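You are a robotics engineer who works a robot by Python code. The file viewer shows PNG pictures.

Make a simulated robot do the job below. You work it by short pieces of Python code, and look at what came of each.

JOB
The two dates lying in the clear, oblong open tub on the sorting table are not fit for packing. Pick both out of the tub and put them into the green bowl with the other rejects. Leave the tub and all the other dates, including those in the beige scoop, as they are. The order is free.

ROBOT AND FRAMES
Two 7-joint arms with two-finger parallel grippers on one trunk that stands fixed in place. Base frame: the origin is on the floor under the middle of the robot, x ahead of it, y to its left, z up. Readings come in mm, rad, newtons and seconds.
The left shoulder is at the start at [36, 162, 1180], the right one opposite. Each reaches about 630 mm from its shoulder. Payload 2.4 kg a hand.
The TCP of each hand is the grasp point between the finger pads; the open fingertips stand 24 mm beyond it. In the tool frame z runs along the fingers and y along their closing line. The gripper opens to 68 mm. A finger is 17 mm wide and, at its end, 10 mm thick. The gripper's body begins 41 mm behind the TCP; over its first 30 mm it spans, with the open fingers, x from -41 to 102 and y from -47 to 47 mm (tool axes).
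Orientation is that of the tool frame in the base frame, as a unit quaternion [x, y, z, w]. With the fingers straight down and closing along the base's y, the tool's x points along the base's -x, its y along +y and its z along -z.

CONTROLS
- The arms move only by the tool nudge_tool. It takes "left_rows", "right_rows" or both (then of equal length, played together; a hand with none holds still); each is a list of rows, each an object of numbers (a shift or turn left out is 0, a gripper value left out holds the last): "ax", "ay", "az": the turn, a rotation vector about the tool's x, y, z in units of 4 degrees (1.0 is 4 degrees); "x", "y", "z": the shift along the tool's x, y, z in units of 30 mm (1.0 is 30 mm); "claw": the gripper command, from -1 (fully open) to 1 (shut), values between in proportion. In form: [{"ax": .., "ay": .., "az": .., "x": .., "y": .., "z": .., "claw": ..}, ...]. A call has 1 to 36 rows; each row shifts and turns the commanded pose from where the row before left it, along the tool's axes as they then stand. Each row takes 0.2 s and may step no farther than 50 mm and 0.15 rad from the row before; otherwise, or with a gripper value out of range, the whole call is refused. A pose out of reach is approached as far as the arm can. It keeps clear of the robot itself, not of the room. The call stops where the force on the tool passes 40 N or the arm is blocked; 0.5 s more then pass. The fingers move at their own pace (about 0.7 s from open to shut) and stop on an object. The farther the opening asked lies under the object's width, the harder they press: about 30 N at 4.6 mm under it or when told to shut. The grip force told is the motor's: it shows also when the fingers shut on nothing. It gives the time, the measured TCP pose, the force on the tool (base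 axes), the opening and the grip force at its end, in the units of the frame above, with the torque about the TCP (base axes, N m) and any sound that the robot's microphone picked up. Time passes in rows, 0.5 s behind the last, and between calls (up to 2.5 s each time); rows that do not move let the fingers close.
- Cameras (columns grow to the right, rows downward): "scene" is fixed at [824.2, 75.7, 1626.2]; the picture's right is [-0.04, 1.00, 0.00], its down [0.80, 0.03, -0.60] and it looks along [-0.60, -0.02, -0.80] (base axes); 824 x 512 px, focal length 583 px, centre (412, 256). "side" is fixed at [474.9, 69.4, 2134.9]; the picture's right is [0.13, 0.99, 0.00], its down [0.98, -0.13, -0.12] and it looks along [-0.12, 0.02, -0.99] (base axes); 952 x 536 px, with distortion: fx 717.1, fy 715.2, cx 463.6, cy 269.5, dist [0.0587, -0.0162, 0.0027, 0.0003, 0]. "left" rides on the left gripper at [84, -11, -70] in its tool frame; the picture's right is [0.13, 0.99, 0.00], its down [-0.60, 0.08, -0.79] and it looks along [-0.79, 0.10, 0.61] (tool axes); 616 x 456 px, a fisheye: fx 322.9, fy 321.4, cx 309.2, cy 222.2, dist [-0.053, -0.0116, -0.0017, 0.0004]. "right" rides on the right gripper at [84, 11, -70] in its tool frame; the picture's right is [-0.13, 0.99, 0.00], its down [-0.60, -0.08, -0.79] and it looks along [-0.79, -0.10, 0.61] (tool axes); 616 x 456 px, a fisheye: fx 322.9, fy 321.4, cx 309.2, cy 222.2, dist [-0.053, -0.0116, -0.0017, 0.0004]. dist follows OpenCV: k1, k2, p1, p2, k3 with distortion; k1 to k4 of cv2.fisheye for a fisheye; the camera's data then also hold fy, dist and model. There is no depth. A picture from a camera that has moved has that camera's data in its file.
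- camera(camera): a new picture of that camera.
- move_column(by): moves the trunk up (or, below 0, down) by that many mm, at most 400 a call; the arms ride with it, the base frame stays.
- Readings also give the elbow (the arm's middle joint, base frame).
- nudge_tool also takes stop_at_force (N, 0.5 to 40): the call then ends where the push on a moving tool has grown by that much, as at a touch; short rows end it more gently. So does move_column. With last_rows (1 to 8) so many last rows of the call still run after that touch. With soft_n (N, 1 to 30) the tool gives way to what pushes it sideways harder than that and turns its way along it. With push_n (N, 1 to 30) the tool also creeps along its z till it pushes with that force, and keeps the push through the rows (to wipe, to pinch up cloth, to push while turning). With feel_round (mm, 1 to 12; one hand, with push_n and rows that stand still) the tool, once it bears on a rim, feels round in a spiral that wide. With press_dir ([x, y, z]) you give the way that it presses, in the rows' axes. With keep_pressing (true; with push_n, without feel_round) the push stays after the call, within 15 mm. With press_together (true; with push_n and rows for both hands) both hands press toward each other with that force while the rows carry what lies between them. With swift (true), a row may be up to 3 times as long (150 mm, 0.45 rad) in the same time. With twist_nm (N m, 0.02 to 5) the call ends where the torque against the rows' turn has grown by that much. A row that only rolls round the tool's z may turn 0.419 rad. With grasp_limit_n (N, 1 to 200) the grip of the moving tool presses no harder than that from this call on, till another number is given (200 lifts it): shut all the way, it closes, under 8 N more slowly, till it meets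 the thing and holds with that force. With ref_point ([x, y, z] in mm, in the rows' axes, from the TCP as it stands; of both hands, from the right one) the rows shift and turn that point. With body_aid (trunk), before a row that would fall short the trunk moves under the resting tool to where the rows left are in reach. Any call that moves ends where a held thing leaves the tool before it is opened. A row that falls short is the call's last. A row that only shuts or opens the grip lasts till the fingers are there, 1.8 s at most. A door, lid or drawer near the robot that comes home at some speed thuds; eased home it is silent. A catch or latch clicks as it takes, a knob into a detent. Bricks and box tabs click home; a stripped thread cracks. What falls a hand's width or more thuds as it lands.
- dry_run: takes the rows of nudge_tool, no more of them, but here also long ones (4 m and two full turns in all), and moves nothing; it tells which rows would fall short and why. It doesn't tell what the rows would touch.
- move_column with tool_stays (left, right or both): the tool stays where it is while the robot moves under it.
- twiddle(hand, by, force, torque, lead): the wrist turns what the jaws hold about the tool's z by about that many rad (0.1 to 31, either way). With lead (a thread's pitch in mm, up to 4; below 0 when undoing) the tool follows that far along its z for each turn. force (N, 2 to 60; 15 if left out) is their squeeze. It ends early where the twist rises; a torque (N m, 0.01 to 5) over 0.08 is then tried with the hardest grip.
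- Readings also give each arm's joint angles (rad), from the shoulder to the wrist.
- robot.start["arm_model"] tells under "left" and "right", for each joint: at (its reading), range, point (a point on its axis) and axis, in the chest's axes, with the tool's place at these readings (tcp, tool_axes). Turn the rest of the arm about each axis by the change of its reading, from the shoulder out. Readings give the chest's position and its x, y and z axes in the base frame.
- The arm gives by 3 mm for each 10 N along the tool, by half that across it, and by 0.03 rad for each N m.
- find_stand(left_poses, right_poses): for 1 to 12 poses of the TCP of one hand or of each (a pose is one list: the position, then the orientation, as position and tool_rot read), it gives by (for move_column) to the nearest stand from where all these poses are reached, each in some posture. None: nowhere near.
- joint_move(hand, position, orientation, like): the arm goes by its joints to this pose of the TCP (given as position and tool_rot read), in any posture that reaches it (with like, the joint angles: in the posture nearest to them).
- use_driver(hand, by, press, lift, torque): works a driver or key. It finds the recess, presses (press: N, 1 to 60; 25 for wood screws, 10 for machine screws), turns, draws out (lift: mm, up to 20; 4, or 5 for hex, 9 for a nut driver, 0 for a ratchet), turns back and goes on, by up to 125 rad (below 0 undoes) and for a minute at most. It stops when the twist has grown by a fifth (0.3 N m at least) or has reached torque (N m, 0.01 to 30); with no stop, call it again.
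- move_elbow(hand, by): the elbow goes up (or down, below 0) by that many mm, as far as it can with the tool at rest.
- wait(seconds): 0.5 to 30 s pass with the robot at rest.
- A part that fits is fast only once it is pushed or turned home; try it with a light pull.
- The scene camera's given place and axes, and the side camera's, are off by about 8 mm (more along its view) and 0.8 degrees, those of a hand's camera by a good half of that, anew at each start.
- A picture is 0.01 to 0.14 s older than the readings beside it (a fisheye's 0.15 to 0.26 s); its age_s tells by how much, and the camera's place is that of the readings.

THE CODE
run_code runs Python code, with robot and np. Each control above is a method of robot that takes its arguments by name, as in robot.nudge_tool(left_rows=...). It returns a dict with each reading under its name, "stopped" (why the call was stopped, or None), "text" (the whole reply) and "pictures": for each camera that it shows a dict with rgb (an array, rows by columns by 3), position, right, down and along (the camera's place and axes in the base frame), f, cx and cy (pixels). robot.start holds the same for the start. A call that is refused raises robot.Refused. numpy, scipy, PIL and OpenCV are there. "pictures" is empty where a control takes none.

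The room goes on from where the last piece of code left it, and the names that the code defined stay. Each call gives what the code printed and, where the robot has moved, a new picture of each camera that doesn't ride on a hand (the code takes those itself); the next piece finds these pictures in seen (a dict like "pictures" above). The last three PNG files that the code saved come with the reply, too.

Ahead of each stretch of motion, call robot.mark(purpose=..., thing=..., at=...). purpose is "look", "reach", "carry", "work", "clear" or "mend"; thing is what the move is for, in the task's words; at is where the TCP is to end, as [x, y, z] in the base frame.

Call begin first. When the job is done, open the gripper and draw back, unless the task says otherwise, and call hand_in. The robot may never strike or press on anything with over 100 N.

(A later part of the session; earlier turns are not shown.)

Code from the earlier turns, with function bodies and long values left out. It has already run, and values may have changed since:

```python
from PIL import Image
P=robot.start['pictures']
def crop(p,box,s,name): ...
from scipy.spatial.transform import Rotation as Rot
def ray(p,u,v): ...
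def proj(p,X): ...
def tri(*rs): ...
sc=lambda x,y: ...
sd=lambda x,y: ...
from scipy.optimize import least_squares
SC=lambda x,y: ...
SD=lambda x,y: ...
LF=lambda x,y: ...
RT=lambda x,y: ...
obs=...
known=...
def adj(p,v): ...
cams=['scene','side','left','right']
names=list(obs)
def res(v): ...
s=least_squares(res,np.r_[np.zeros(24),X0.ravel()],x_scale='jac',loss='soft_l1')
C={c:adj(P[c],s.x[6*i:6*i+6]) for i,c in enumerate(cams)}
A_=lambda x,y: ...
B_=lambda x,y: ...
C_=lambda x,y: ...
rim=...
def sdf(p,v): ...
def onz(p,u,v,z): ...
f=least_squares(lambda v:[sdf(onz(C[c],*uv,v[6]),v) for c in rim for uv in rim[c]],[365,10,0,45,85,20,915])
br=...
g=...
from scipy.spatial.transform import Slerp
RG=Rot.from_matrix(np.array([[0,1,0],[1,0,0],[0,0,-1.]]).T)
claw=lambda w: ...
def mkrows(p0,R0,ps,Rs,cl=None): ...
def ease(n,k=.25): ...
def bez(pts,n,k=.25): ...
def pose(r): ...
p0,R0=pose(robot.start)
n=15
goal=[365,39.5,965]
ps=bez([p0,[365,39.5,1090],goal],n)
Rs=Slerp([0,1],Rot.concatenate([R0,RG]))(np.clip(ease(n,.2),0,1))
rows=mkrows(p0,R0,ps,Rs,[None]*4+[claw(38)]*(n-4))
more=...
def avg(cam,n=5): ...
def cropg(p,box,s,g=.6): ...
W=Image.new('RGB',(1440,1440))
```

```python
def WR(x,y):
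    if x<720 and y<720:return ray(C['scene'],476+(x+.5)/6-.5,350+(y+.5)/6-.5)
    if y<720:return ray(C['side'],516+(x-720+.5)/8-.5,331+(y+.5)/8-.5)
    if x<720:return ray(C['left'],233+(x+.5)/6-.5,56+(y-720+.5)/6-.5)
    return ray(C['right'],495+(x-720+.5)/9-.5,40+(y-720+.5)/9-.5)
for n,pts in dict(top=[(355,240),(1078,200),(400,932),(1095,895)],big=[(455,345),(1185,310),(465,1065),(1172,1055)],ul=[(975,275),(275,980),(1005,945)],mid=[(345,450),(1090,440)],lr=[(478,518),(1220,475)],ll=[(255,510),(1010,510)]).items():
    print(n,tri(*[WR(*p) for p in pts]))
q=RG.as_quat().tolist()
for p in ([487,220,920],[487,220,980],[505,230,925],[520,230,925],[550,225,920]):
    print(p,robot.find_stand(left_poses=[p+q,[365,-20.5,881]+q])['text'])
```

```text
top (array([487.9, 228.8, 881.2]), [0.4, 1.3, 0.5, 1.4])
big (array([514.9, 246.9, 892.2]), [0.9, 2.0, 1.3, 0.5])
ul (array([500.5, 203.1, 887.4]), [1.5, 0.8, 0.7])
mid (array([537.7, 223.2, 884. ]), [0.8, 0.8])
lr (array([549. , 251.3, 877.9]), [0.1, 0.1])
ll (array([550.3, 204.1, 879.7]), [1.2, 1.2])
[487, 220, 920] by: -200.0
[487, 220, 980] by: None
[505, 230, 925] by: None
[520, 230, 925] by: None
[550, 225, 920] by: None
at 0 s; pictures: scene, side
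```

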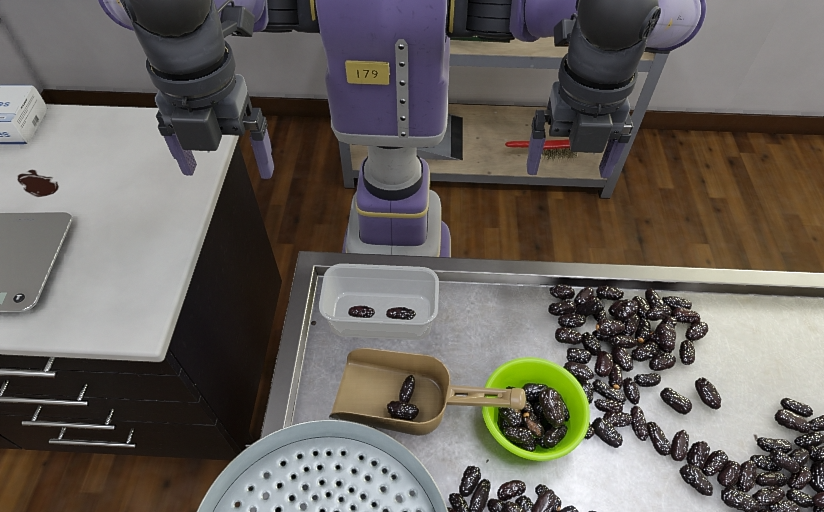

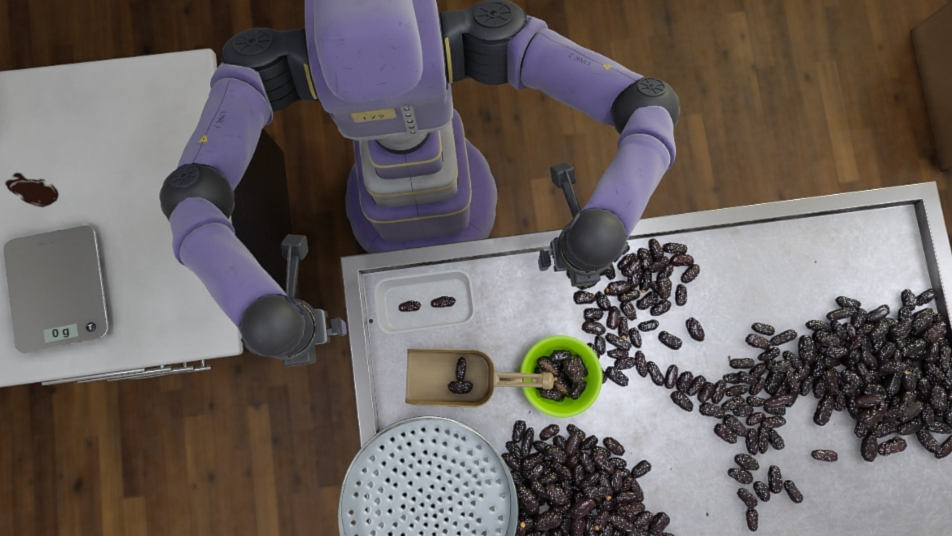

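```python
robot.mark(purpose='reach',thing='first date in the clear tub',at=[365,39.5,881])
r=robot.nudge_tool(left_rows=rows)
print(r['text'])
L1=robot.camera(camera='left')['pictures']['left']
Image.fromarray(L1['rgb']).resize((1232,912),Image.LANCZOS).save('a.png')
print({a:b for a,b in L1.items() if a!='rgb'})
```

```text
t: 4.1
left_position: [361.4, 37.9, 966.0]
left_tool_rot: [0.708, 0.706, 0.0, 0.0]
left_wrist_force: [-0.3, 0.2, -0.2]
left_torque: [-0.01, 0.03, -0.02]
left_opening: 38.1
left_finger_force: 0.1
left_joint angles: [1.634, 0.424, -1.751, 1.682, 1.543, -1.391, -0.311]
left_elbow: [264.3, 237.1, 1174.8]
right_position: [415.6, -127.7, 1226.9]
right_tool_rot: [-0.001, 1.0, -0.001, 0.0]
right_wrist_force: [-0.4, 1.0, 0.2]
right_torque: [-0.03, 0.02, -0.01]
right_opening: 67.9
right_finger_force: 0.0
right_joint angles: [2.149, 0.386, -1.539, 0.974, 1.854, -2.014, 0.658]
right_elbow: [237.5, -228.4, 1294.5]
left joints allow a turn about the tool's z of: [2.618, -3.316]
trunk travel left (down, up): [-394.0, 456.0]
chest position: [23.6, 0.1, 1180.3]
chest axes: [[0.9974, 0.0, -0.0714], [0.0, 1.0, 0.0003], [0.0714, -0.0003, 0.9974]]
{'position': array([ 351.3,  122.3, 1037.6]), 'right': array([ 0.9916,  0.1291, -0.002 ]), 'down': array([ 0.0804, -0.6063,  0.7912]), 'along': array([ 0.101 , -0.7847, -0.6116]), 'f': 322.9, 'cx': 309.2, 'cy': 222.2, 'fy': 321.4, 'dist': array([-0.053 , -0.0116, -0.0017,  0.0004]), 'model': 'fisheye', 'age_s': 0.165}
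at 4 s; pictures: scene, side, a.png
```

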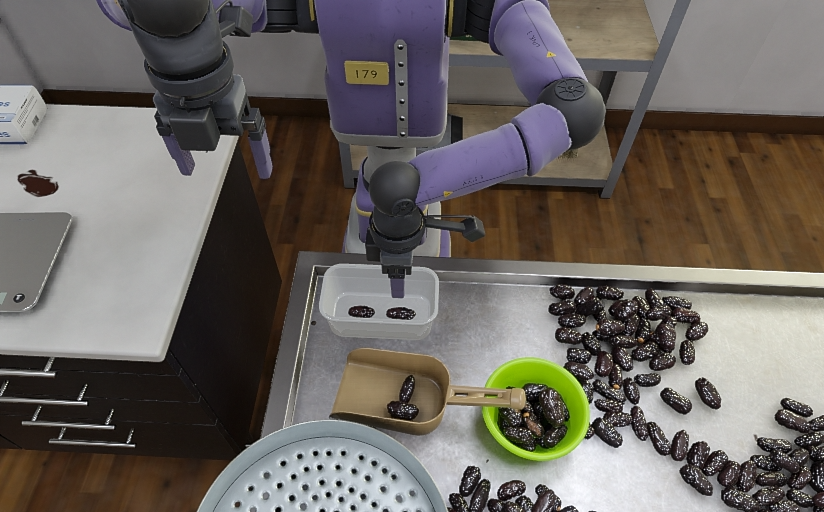

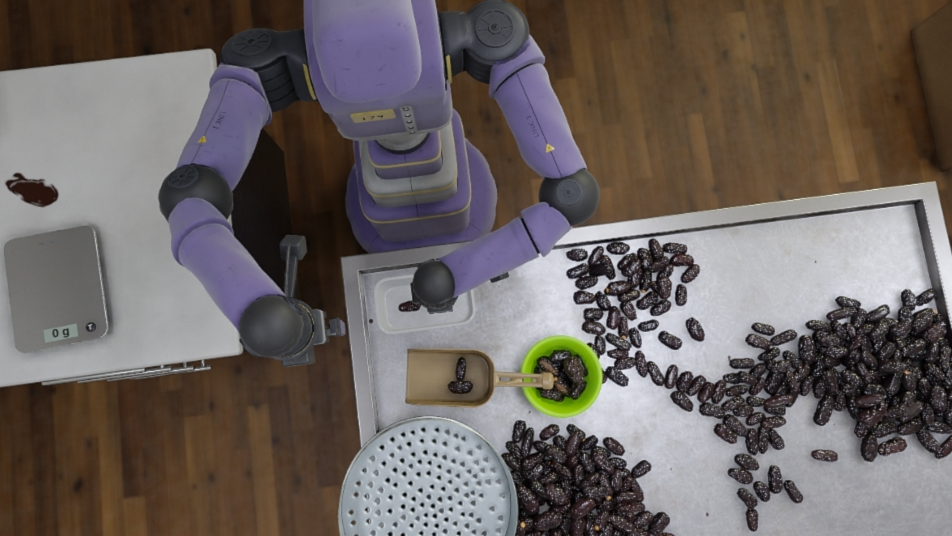

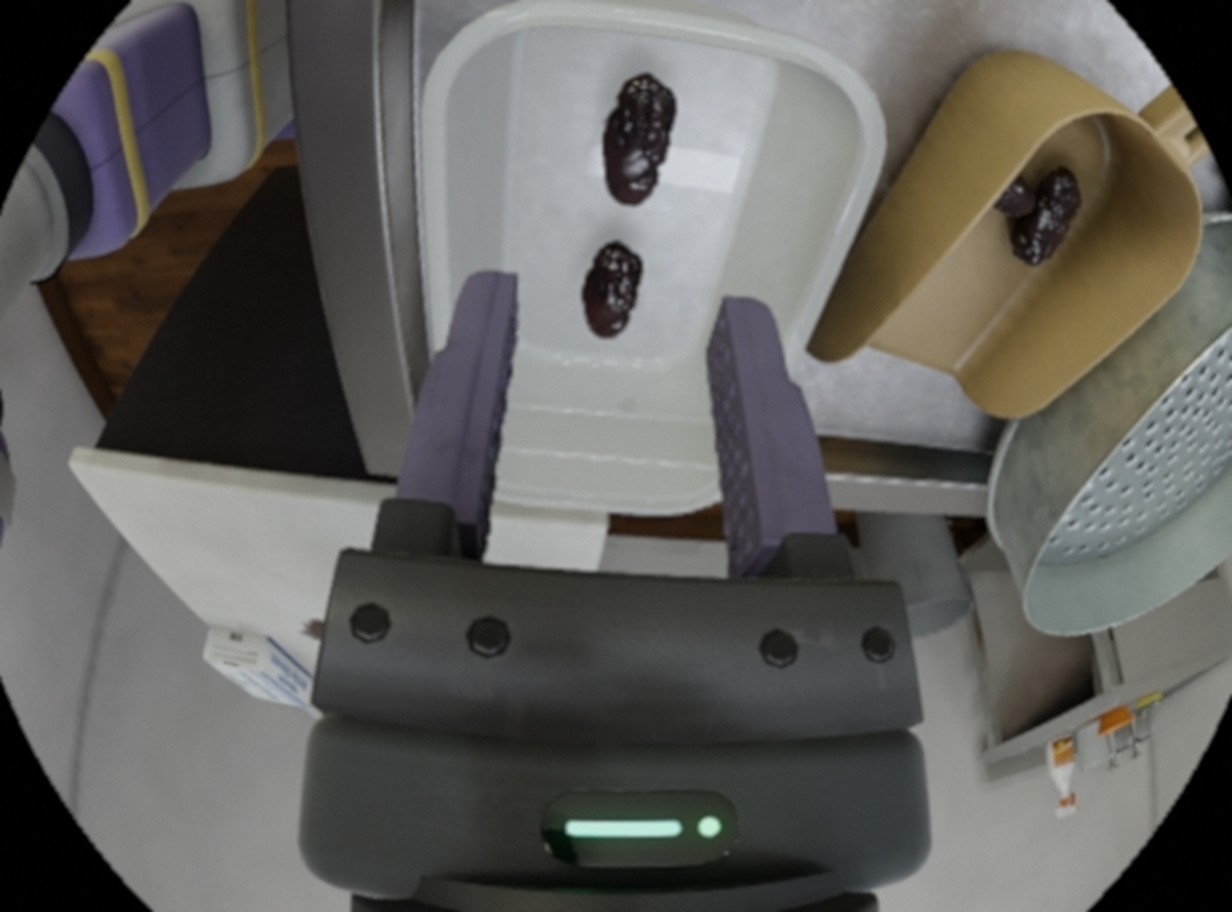

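```python
def adjh(p,Rt,v):
    return adj(p,np.r_[Rt.apply(v[:3]),Rt.apply(v[3:6])])
p1,R1=pose(r)
obs['d1']['L1']=LF(613,289);obs['d2']['L1']=LF(638,140);obs['sd2']['L1']=LF(1047,216);obs['spot']['L1']=LF(629,405)
rim['L1']=[LF(*p) for p in [(422,130),(426,250),(440,52),(480,14),(760,24),(850,68),(886,140),(866,225),(815,335),(640,515),(520,507),(700,508)]]
print('tips',proj(L1,[p1+R1.apply([sx*8.5,sy*19.05,24]) for sy in(-1,1) for sx in (1,-1)])*2+.5)
known['l1']=(p1+R1.apply([0,29,24]),dict(scene=(398,297)))
print(proj(C['scene'],known['l1'][0]))
def cams_(v):
    C={c:adj(P[c],v[6*i:6*i+6]) for i,c in enumerate(cams)}
    C['left']=adjh(P['left'],R0,v[12:18]);C['L1']=adjh(L1,R1,v[12:18]);return C
def res2(v):
    C=cams_(v);T=v[24:31]
    X=v[31:].reshape(-1,3);r=[]
    for i,c in enumerate(cams):
        s=1 if i<2 else .55
        r+=list(v[6*i:6*i+3]/(5*s))+list(v[6*i+3:6*i+6]/(.009*s))
    for n,x in zip(names,X):
        for c,uv in obs[n].items(): r+=list((proj(C[c],x)[0]-uv)/(1.5 if n in('bowl','hend') or c=='L1' else .7))
    for k,(x,o) in known.items():
        for c,uv in o.items(): r+=list((proj(C[c],x)[0]-uv)/1.2)
    z=dict(zip(names,X[:,2]))
    r+=[(z['speck']-z['spot'])/1.5]+[(z[k]-z['speck']-11)/2.5 for k in('i1','i2','i3','d1','d2')]
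    r+=[sdf(onz(C[c],*uv,T[6]),T)/1.5 for c in rim for uv in rim[c]]
    return np.array(r)
s2=least_squares(res2,np.r_[s.x[:12],np.zeros(6),s.x[18:24],f.x,s.x[24:]],x_scale='jac',loss='soft_l1')
print(s2.cost,s2.x[:24].reshape(4,6).round(4).tolist(),s2.x[24:31].round(2))
C=cams_(s2.x);HM=s2.x[12:18]
for n,x in zip(names,s2.x[31:].reshape(-1,3)): print(n,x.round(1),{c:(proj(C[c],x)[0]-uv).round(1).tolist() for c,uv in obs[n].items()})
print('tips',proj(C['L1'],[p1+R1.apply([sx*8.5,sy*19.05,24]) for sy in(-1,1) for sx in (1,-1)])*2+.5)
print(onz(L1,*obs['d2']['L1'],863),onz(L1,*obs['d1']['L1'],863))
crop(seen['scene'],(340,190,500,340),7,'a.png')
crop(L1,(200,110,420,300),5,'b.png')
```

```text
tips [[520.55384073 283.77539953]
 [518.30663491 347.80360242]
 [719.07538324 304.26298686]
 [699.96593736 364.83926471]]
[[397.79508283 299.18721087]]
21.566503975338208 [[-6.4179, -1.7144, -0.9768, 0.0058, -0.0161, 0.0061], [1.5472, 1.168, 0.9811, -0.0055, 0.0024, -0.0052], [-1.7481, 0.2198, -2.9675, 0.0004, 0.0001, -0.0002], [-0.0573, -0.2636, 1.3499, 0.0027, -0.0002, -0.001]] [366.86  10.48  -0.    48.75  84.16  26.24 919.3 ]
d1 [367.  -19.4 863.6] {'scene': [0.3, 0.4], 'side': [0.1, 0.3], 'left': [-0.1, -0.4], 'L1': [-0.4, 0.8]}
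d2 [367.   40.5 864.1] {'scene': [0.2, 0.4], 'side': [-0.0, 0.0], 'left': [-0.2, -0.2], 'L1': [-0.3, 0.1]}
sd2 [519.3  51.  863.3] {'scene': [-0.1, 0.0], 'side': [-0.2, -0.2], 'left': [0.3, 0.1], 'right': [-0.0, -0.1], 'L1': [0.5, 0.0]}
sd1 [487.9  56.1 863.3] {'scene': [0.3, -0.0], 'side': [-0.2, -0.1], 'right': [-0.2, 0.1]}
speck [577.8 165.5 852.1] {'scene': [0.2, -0.0], 'side': [-0.0, 0.0], 'right': [-0.3, -0.1]}
spot [383.  -91.8 852.2] {'scene': [-0.1, 0.1], 'side': [0.2, -0.0], 'L1': [-0.3, 0.0]}
o1 [526.2 214.2 887.4] {'scene': [0.5, -0.1], 'side': [-0.5, 0.4], 'left': [-0.0, -0.2]}
o2 [385.6 328.4 880.4] {'scene': [-0.1, 0.2], 'side': [0.2, -0.7], 'left': [-0.2, 0.2]}
o3 [470.7 346.3 864.9] {'scene': [0.2, 0.1], 'side': [-0.4, 0.4], 'left': [0.1, -0.7], 'right': [0.5, 0.3]}
i1 [486.1 426.9 862.2] {'scene': [-0.1, 0.0], 'side': [-0.2, -0.1], 'left': [0.2, 0.3]}
i2 [472.3 473.1 862.4] {'scene': [-0.7, 0.1], 'side': [0.6, -0.3], 'left': [0.0, 0.4]}
i3 [710.6 649.4 861.6] {'side': [-0.3, 0.1], 'left': [0.7, 0.4]}
hend [524.7 195.7 936.3] {'scene': [-0.4, 0.1], 'side': [-0.2, -0.1], 'left': [0.3, 0.2], 'right': [0.3, -0.1]}
bowl [522.6 224.7 897.4] {'scene': [-0.4, 0.5], 'side': [-0.0, -0.2], 'left': [-0.1, 0.3], 'right': [1.0, -0.6]}
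tips [[521.66036917 267.23182175]
 [519.1252676  331.96651145]
 [718.47371171 287.98151001]
 [699.67972513 349.30535166]]
[366.86607954  43.1480176  863.        ] [366.80906719 -15.00691737 863.        ]
at 4 s; pictures: a.png, b.png
```

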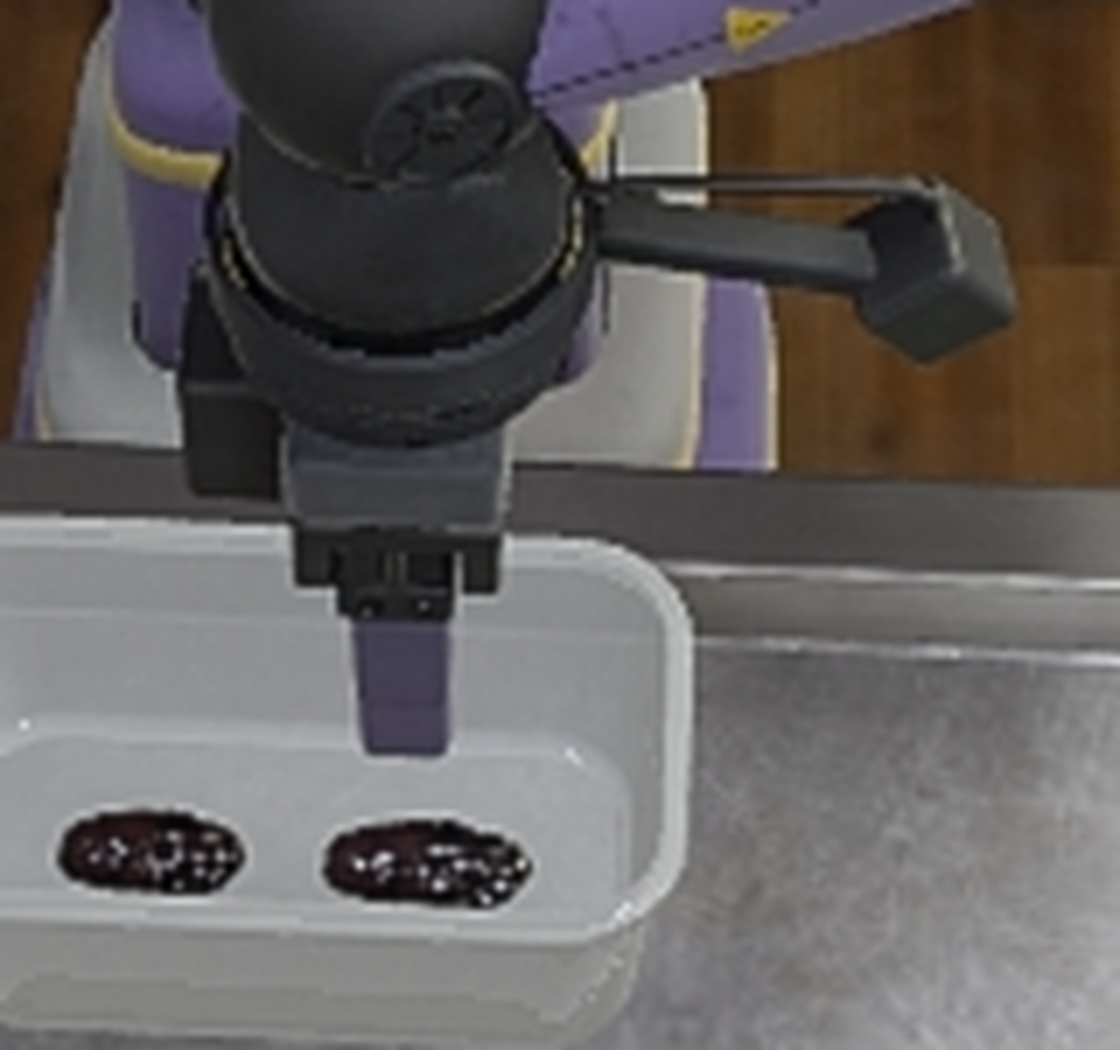

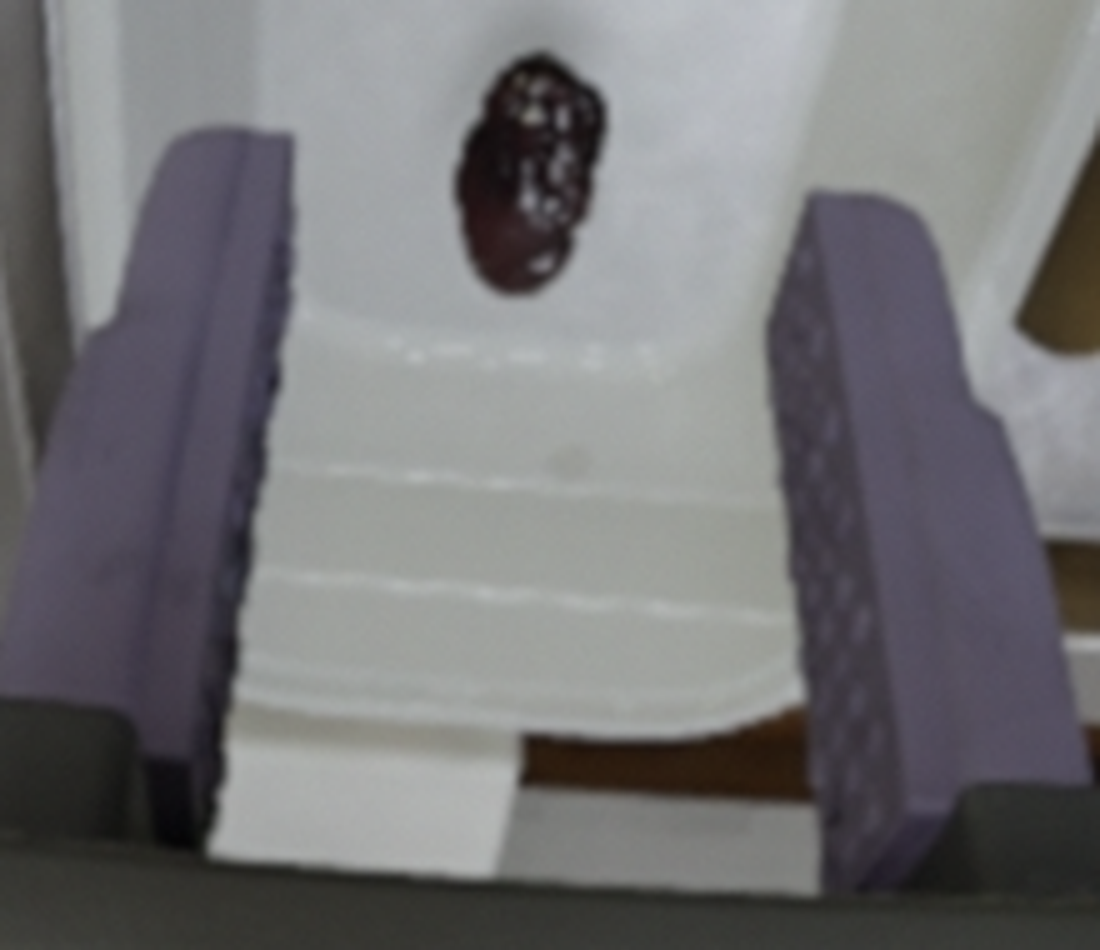

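```python
def short(r):
    print({k:r[k] for k in r if k in('t','stopped') or (k.startswith('left_'))})
    for l in r['text'].split('\n'):
        if 'sound' in l or 'heard' in l or 'short' in l: print(l)
def hand(name='a.png'):
    L=robot.camera(camera='left')['pictures']['left']
    Image.fromarray(L['rgb']).resize((1232,912),Image.LANCZOS).save(name);return L
def plan(r,via,goal,Rg,n,cl=None,k=.3):
    p,R=pose(r);ps=bez([p]+via+[goal],n,k)
    Rs=Slerp([0,1],Rot.concatenate([R,Rg]))(np.clip(ease(n,k),0,1))
    return mkrows(p,R,ps,Rs,cl)
robot.mark(purpose='reach',thing='first date in the clear tub',at=[367,41,882.5])
r=robot.nudge_tool(left_rows=plan(r,[[367,41,945]],[367,41,882.5],RG,6))
short(r);L2=hand()
```

```text
{'stopped': None, 't': 5.6, 'left_position': [368.3, 41.7, 881.6], 'left_tool_rot': [0.708, 0.706, 0.0, -0.001], 'left_wrist_force': [-0.5, 0.8, 0.5], 'left_torque': [-0.03, 0.01, 0.02], 'left_opening': 38.1, 'left_finger_force': 0.0, 'left_joint angles': [1.459, 0.358, -1.859, 1.499, 1.415, -1.215, -0.377], 'left_elbow': [265.5, 221.8, 1132.0]}
at 6 s; pictures: scene, side, a.png
```

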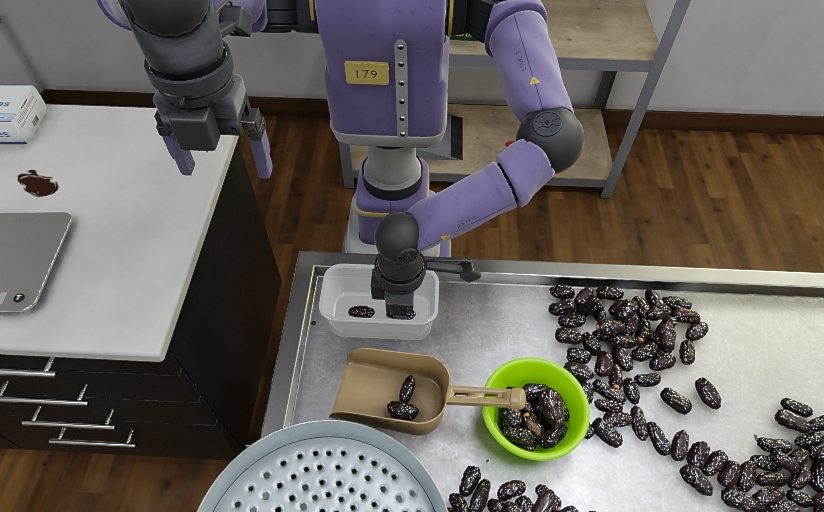

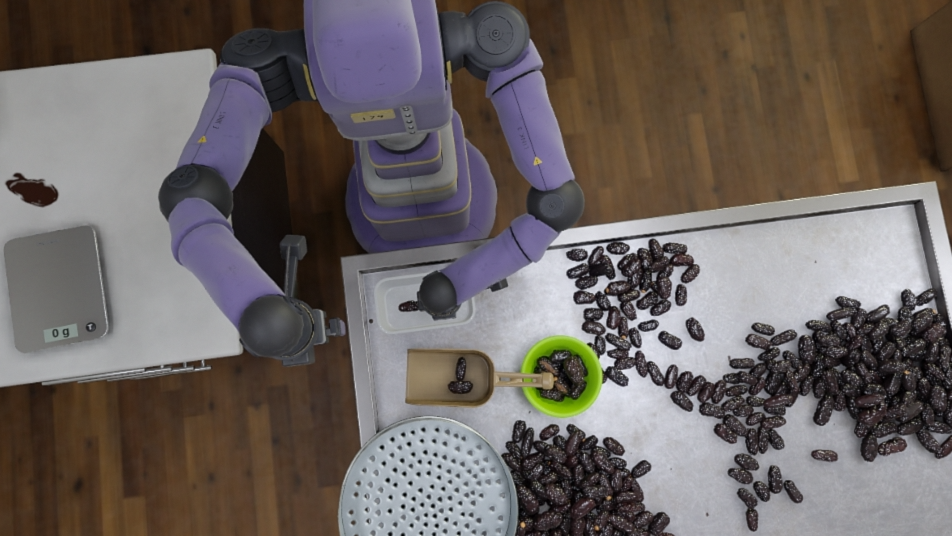

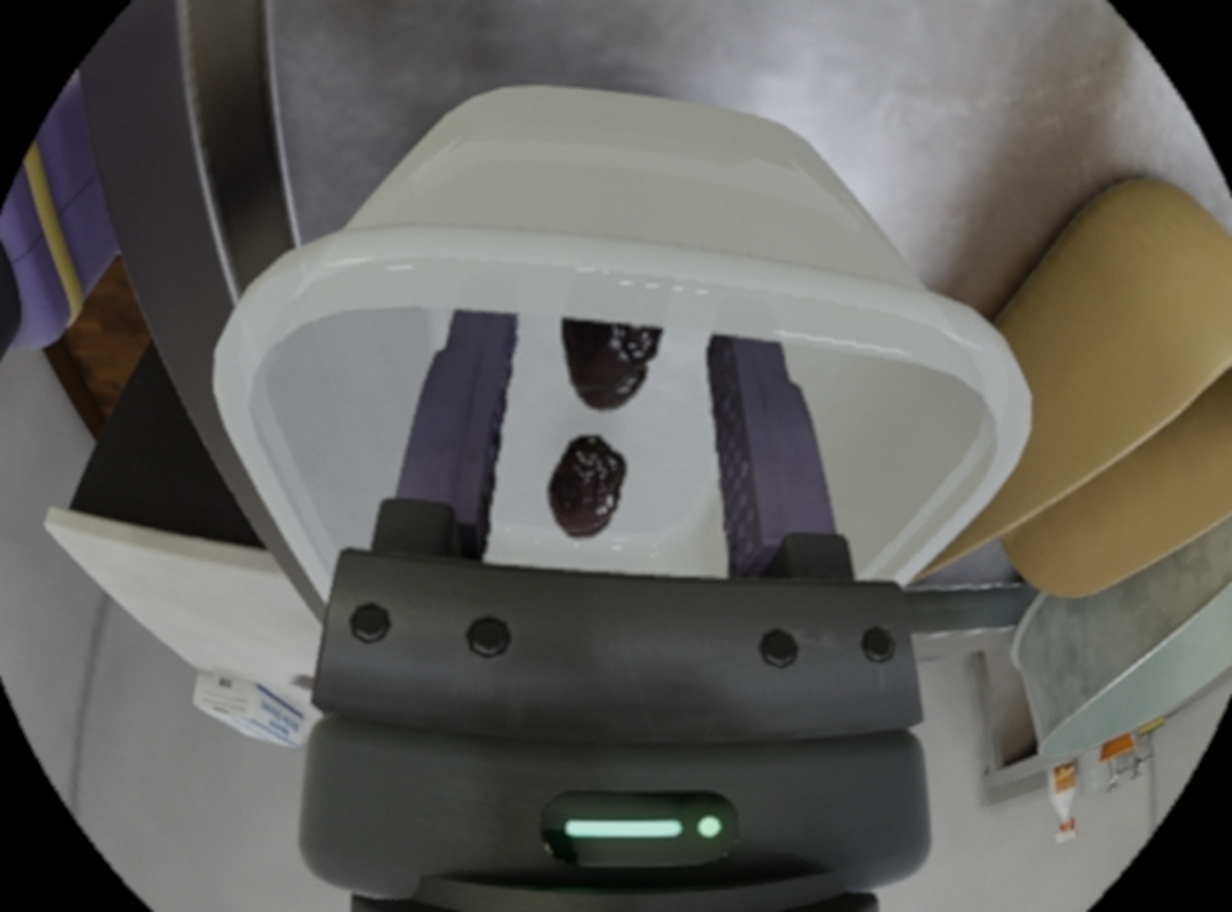

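```python
L2a=adjh(L2,pose(r)[1],HM)
print(tri(ray(L2a,*LF(587,485)),ray(C['L1'],*obs['d1']['L1']),ray(C['scene'],*obs['d1']['scene'])))
r=robot.nudge_tool(left_rows=[dict(claw=1)],grasp_limit_n=10)
short(r);L3=hand()
```

```text
(array([367.3, -19.4, 861.4]), [2.4, 0.7, 2.0])
{'stopped': None, 't': 7.9, 'left_position': [368.7, 42.1, 881.8], 'left_tool_rot': [0.705, 0.709, 0.001, -0.003], 'left_wrist_force': [-0.3, 0.1, -0.1], 'left_mean force': [-0.02, -0.05, 0.17], 'left_torque': [-0.03, 0.05, 0.02], 'left_opening': 15.6, 'left_finger_force': 7.9, 'left_joint angles': [1.459, 0.358, -1.855, 1.496, 1.415, -1.218, -0.374], 'left_elbow': [265.5, 221.8, 1132.0]}
at 8 s; pictures: scene, side, a.png
```

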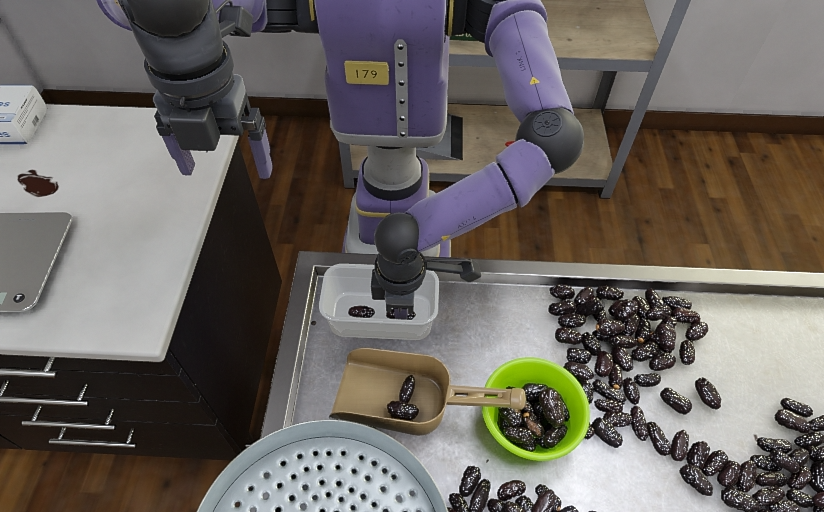

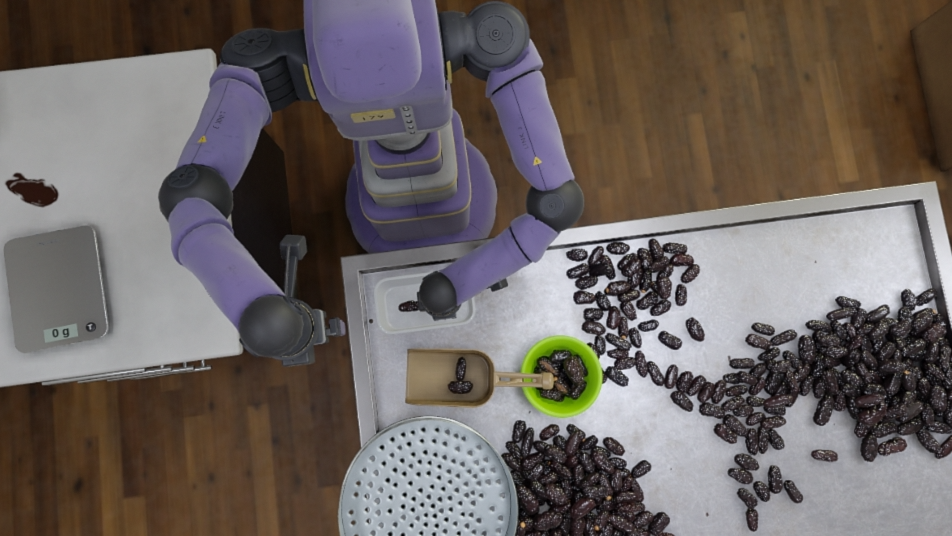

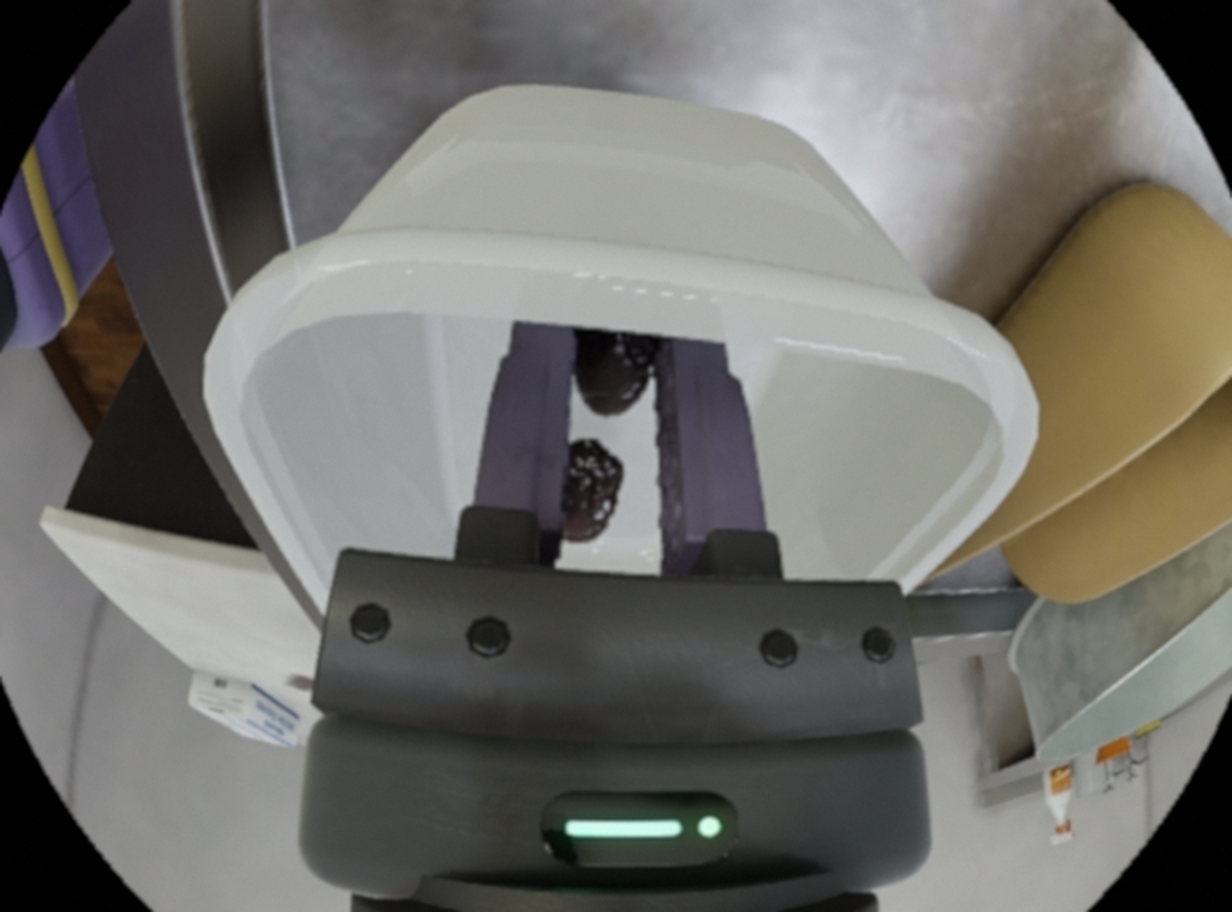

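```python
RB=Rot.from_euler('y',-10,degrees=True)*RG
print(RB.apply([0,0,1]))
via=[[368,42,990],[368,42,1030],[470,224,1030]];goal=[476,224,968]
print(bez([pose(r)[0]]+via+[goal],14,.3).round(0))
p,R=pose(r);n=14
ps=bez([p]+via+[goal],n,.3)
Rs=Slerp([0,1],Rot.concatenate([R,RB]))(np.clip(np.r_[np.zeros(4),ease(n-4)],0,1))
rows=mkrows(p,R,ps,Rs)
d=robot.dry_run(left_rows=rows+mkrows(goal,RB,[[484,224,922]],[RB]))['text'];print(d)
if d.startswith('every'):
    robot.mark(purpose='carry',thing='first date to the green bowl',at=[481,224,927])
    r=robot.nudge_tool(left_rows=rows);short(r);L4=hand()
```

```text
[ 0.17364818  0.         -0.98480775]
[[ 369.   42.  886.]
 [ 369.   42.  897.]
 [ 369.   43.  917.]
 [ 370.   45.  944.]
 [ 376.   55.  974.]
 [ 387.   76.  996.]
 [ 402.  102. 1008.]
 [ 418.  130. 1012.]
 [ 435.  159. 1011.]
 [ 451.  186. 1005.]
 [ 464.  208.  995.]
 [ 472.  220.  982.]
 [ 475.  224.  972.]
 [ 476.  224.  968.]]
every row is in reach
{'stopped': None, 't': 11.2, 'left_position': [475.2, 224.0, 965.8], 'left_tool_rot': [0.707, 0.702, 0.06, 0.065], 'left_wrist_force': [0.4, 0.8, -0.3], 'left_torque': [-0.01, 0.0, -0.01], 'left_opening': 15.6, 'left_finger_force': 8.7, 'left_joint angles': [1.58, 0.707, -1.686, 1.171, 1.51, -1.25, -1.094], 'left_elbow': [233.7, 299.0, 1165.6]}
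at 11 s; pictures: scene, side, a.png
```

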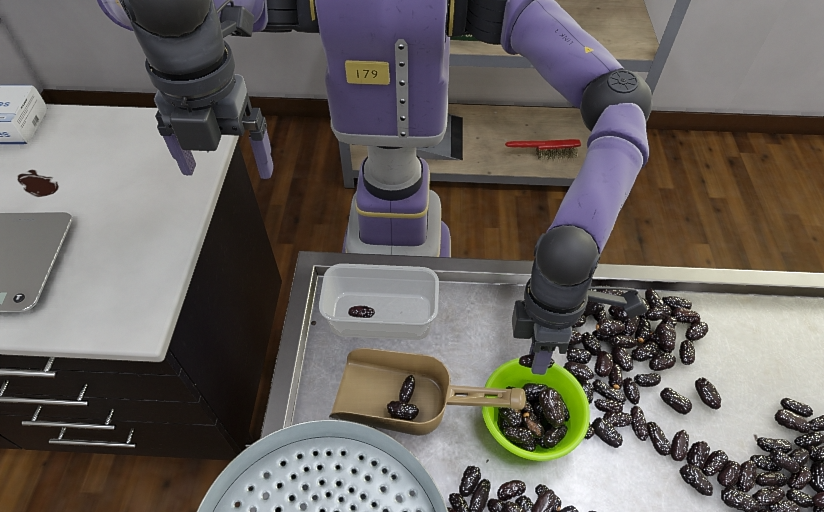

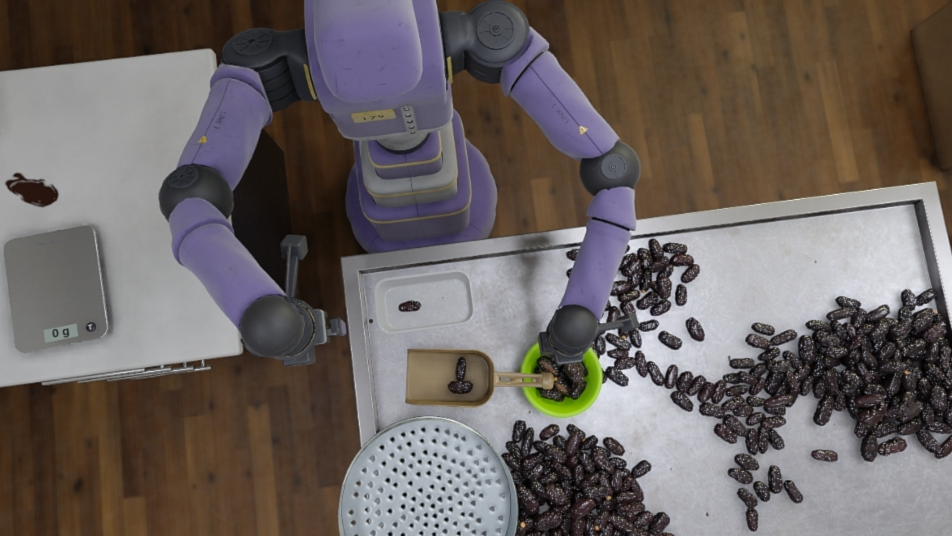

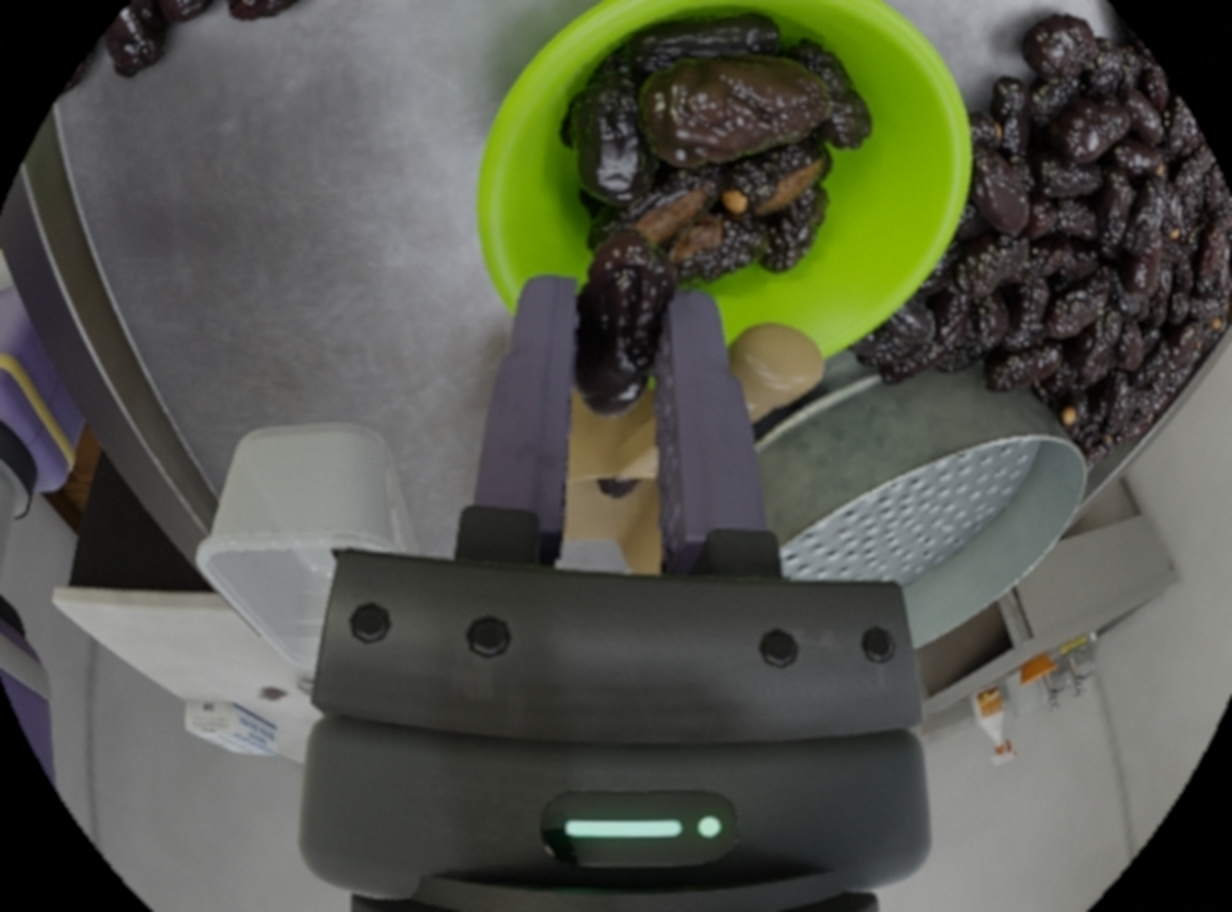

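```python
p4,R4=pose(r);L4a=adjh(L4,R4,HM);C['L4']=L4a
br['L4']=[LF(*q) for q in [(478,210),(492,130),(530,62),(590,10),(495,282),(915,15),(958,85),(972,155),(955,240),(905,305),(850,345)]]
g=least_squares(lambda v:[np.linalg.norm(onz(C[c],*uv,v[2])[:2]-v[:2])-v[3] for c in br for uv in br[c]],[520,224,900,70])
print(g.x.round(1),g.fun.round(1))
print('top',tri(*[WR(*q) for q in [(355,240),(1078,200),(400,932),(1095,895)]],ray(L4a,*LF(615,140))))
print('big',tri(*[WR(*q) for q in [(455,345),(1185,310),(465,1065),(1172,1055)]],ray(L4a,*LF(732,110))))
print('o1',tri(*[ray(C[c],*uv) for c,uv in obs['o1'].items()],ray(L4a,*LF(735,202))))
X,e=tri(ray(L4a,*LF(622,315)),ray(C['scene'],536.5,361));print('held',X,e,R4.inv().apply(X-p4))
crop(seen['scene'],(480,310,620,470),7,'a.png')
```

```text
[522.3 223.3 906.2  69.4] [ 1.  -1.  -0.2  0.  -1.4 -0.5 -2.1 -0.9 -0.1 -0.2 -0.9  0.2 -1.2  0.6
 -1.6 -0.2  1.3  0.4  1.2 -2.2  1.  -0.3 -0.3  3.7 -0.6  0.   0.8  0.6
 -1.1  1.9 -0.2 -0.2  1.6  0.9 -0.1]
top (array([489.5, 229.8, 881.4]), [0.9, 1.2, 0.8, 1.3, 0.8])
big (array([516.1, 247.5, 892.9]), [1.0, 1.7, 1.5, 0.4, 0.7])
o1 (array([526.1, 214.6, 886.6]), [0.8, 0.7, 0.8, 0.5])
held [479.5 222.3 945.7] [1.8, 1.8] [-1.53796945  0.70472254 20.55548628]
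at 11 s; pictures: a.png
```

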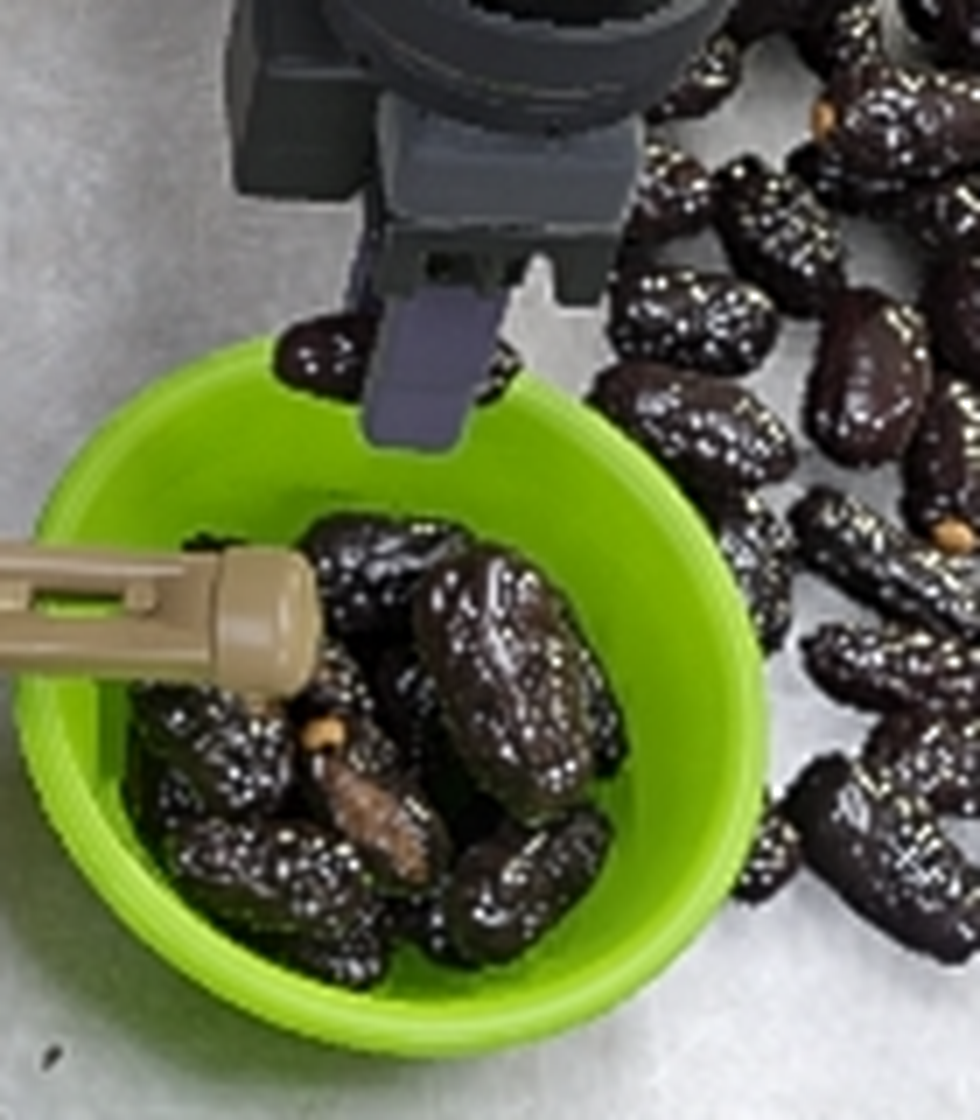

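```python
robot.mark(purpose='carry',thing='first date to the green bowl',at=[482,222.5,925.5])
r=robot.nudge_tool(left_rows=plan(r,[],[482,222.5,925.5],RB,5),stop_at_force=3)
short(r);L5=hand()
```

```text
{'stopped': None, 't': 13.4, 'left_position': [483.0, 221.2, 929.1], 'left_tool_rot': [0.704, 0.705, 0.062, 0.061], 'left_wrist_force': [0.1, 0.6, 0.7], 'left_torque': [-0.02, 0.01, -0.03], 'left_opening': 15.6, 'left_finger_force': 8.2, 'left_joint angles': [1.511, 0.632, -1.737, 1.042, 1.524, -1.15, -1.127], 'left_elbow': [244.7, 282.6, 1150.2]}
at 13 s; pictures: scene, side, a.png
```

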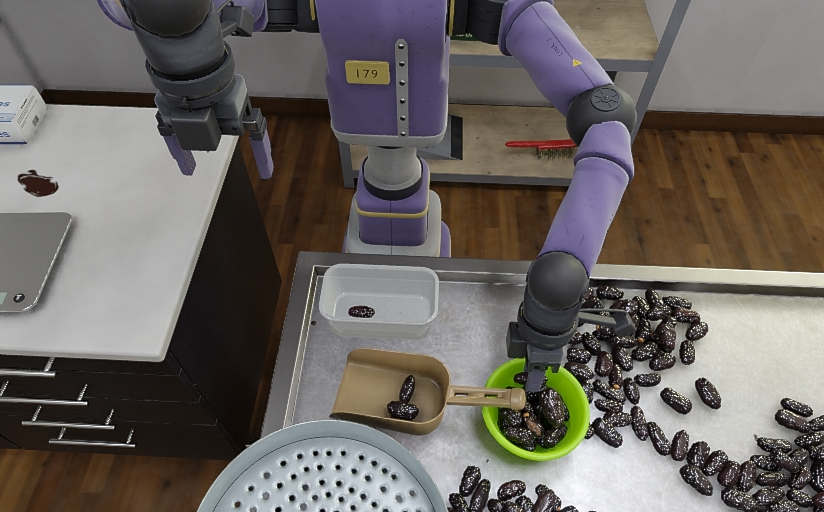

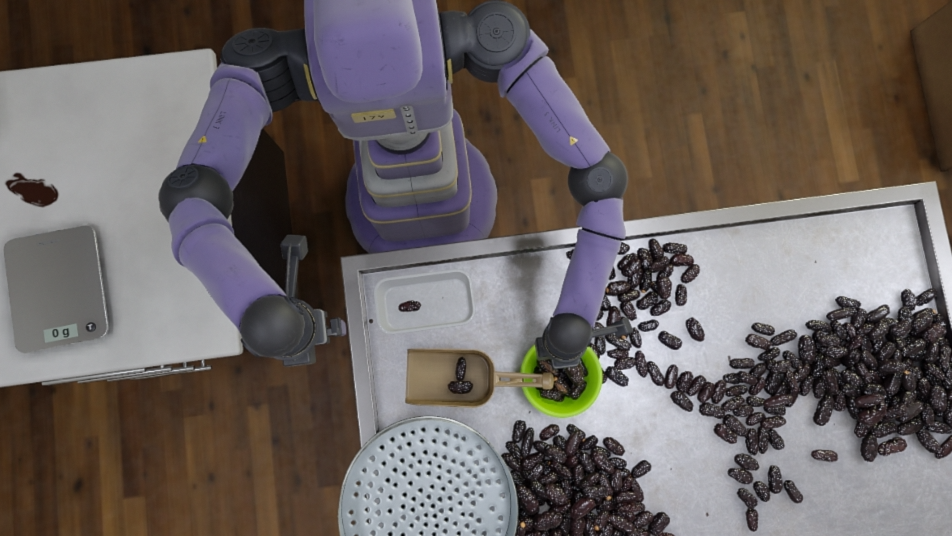

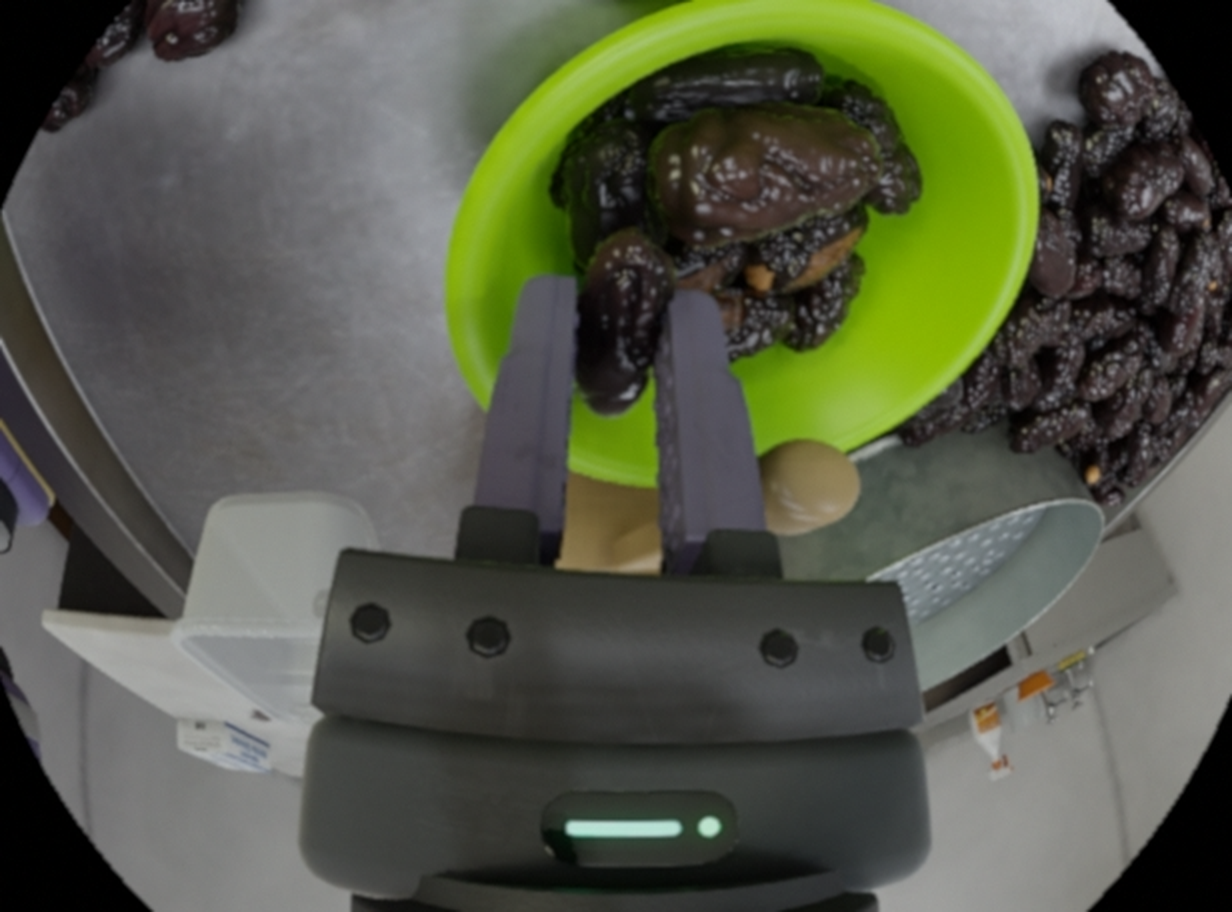

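```python
p,R=pose(r)
r=robot.nudge_tool(left_rows=mkrows(p,R,[p+[-1.5,0,-4.5]],[R])+[dict(claw=claw(26))])
short(r);L6=hand()
```

```text
{'stopped': None, 't': 14.1, 'left_position': [480.7, 222.2, 923.9], 'left_tool_rot': [0.704, 0.705, 0.061, 0.062], 'left_wrist_force': [0.0, 0.8, 1.2], 'left_torque': [-0.01, 0.02, 0.02], 'left_opening': 25.5, 'left_finger_force': 0.0, 'left_joint angles': [1.497, 0.635, -1.737, 1.042, 1.52, -1.14, -1.129], 'left_elbow': [240.9, 284.7, 1147.7]}
at 14 s; pictures: scene, side, a.png
```

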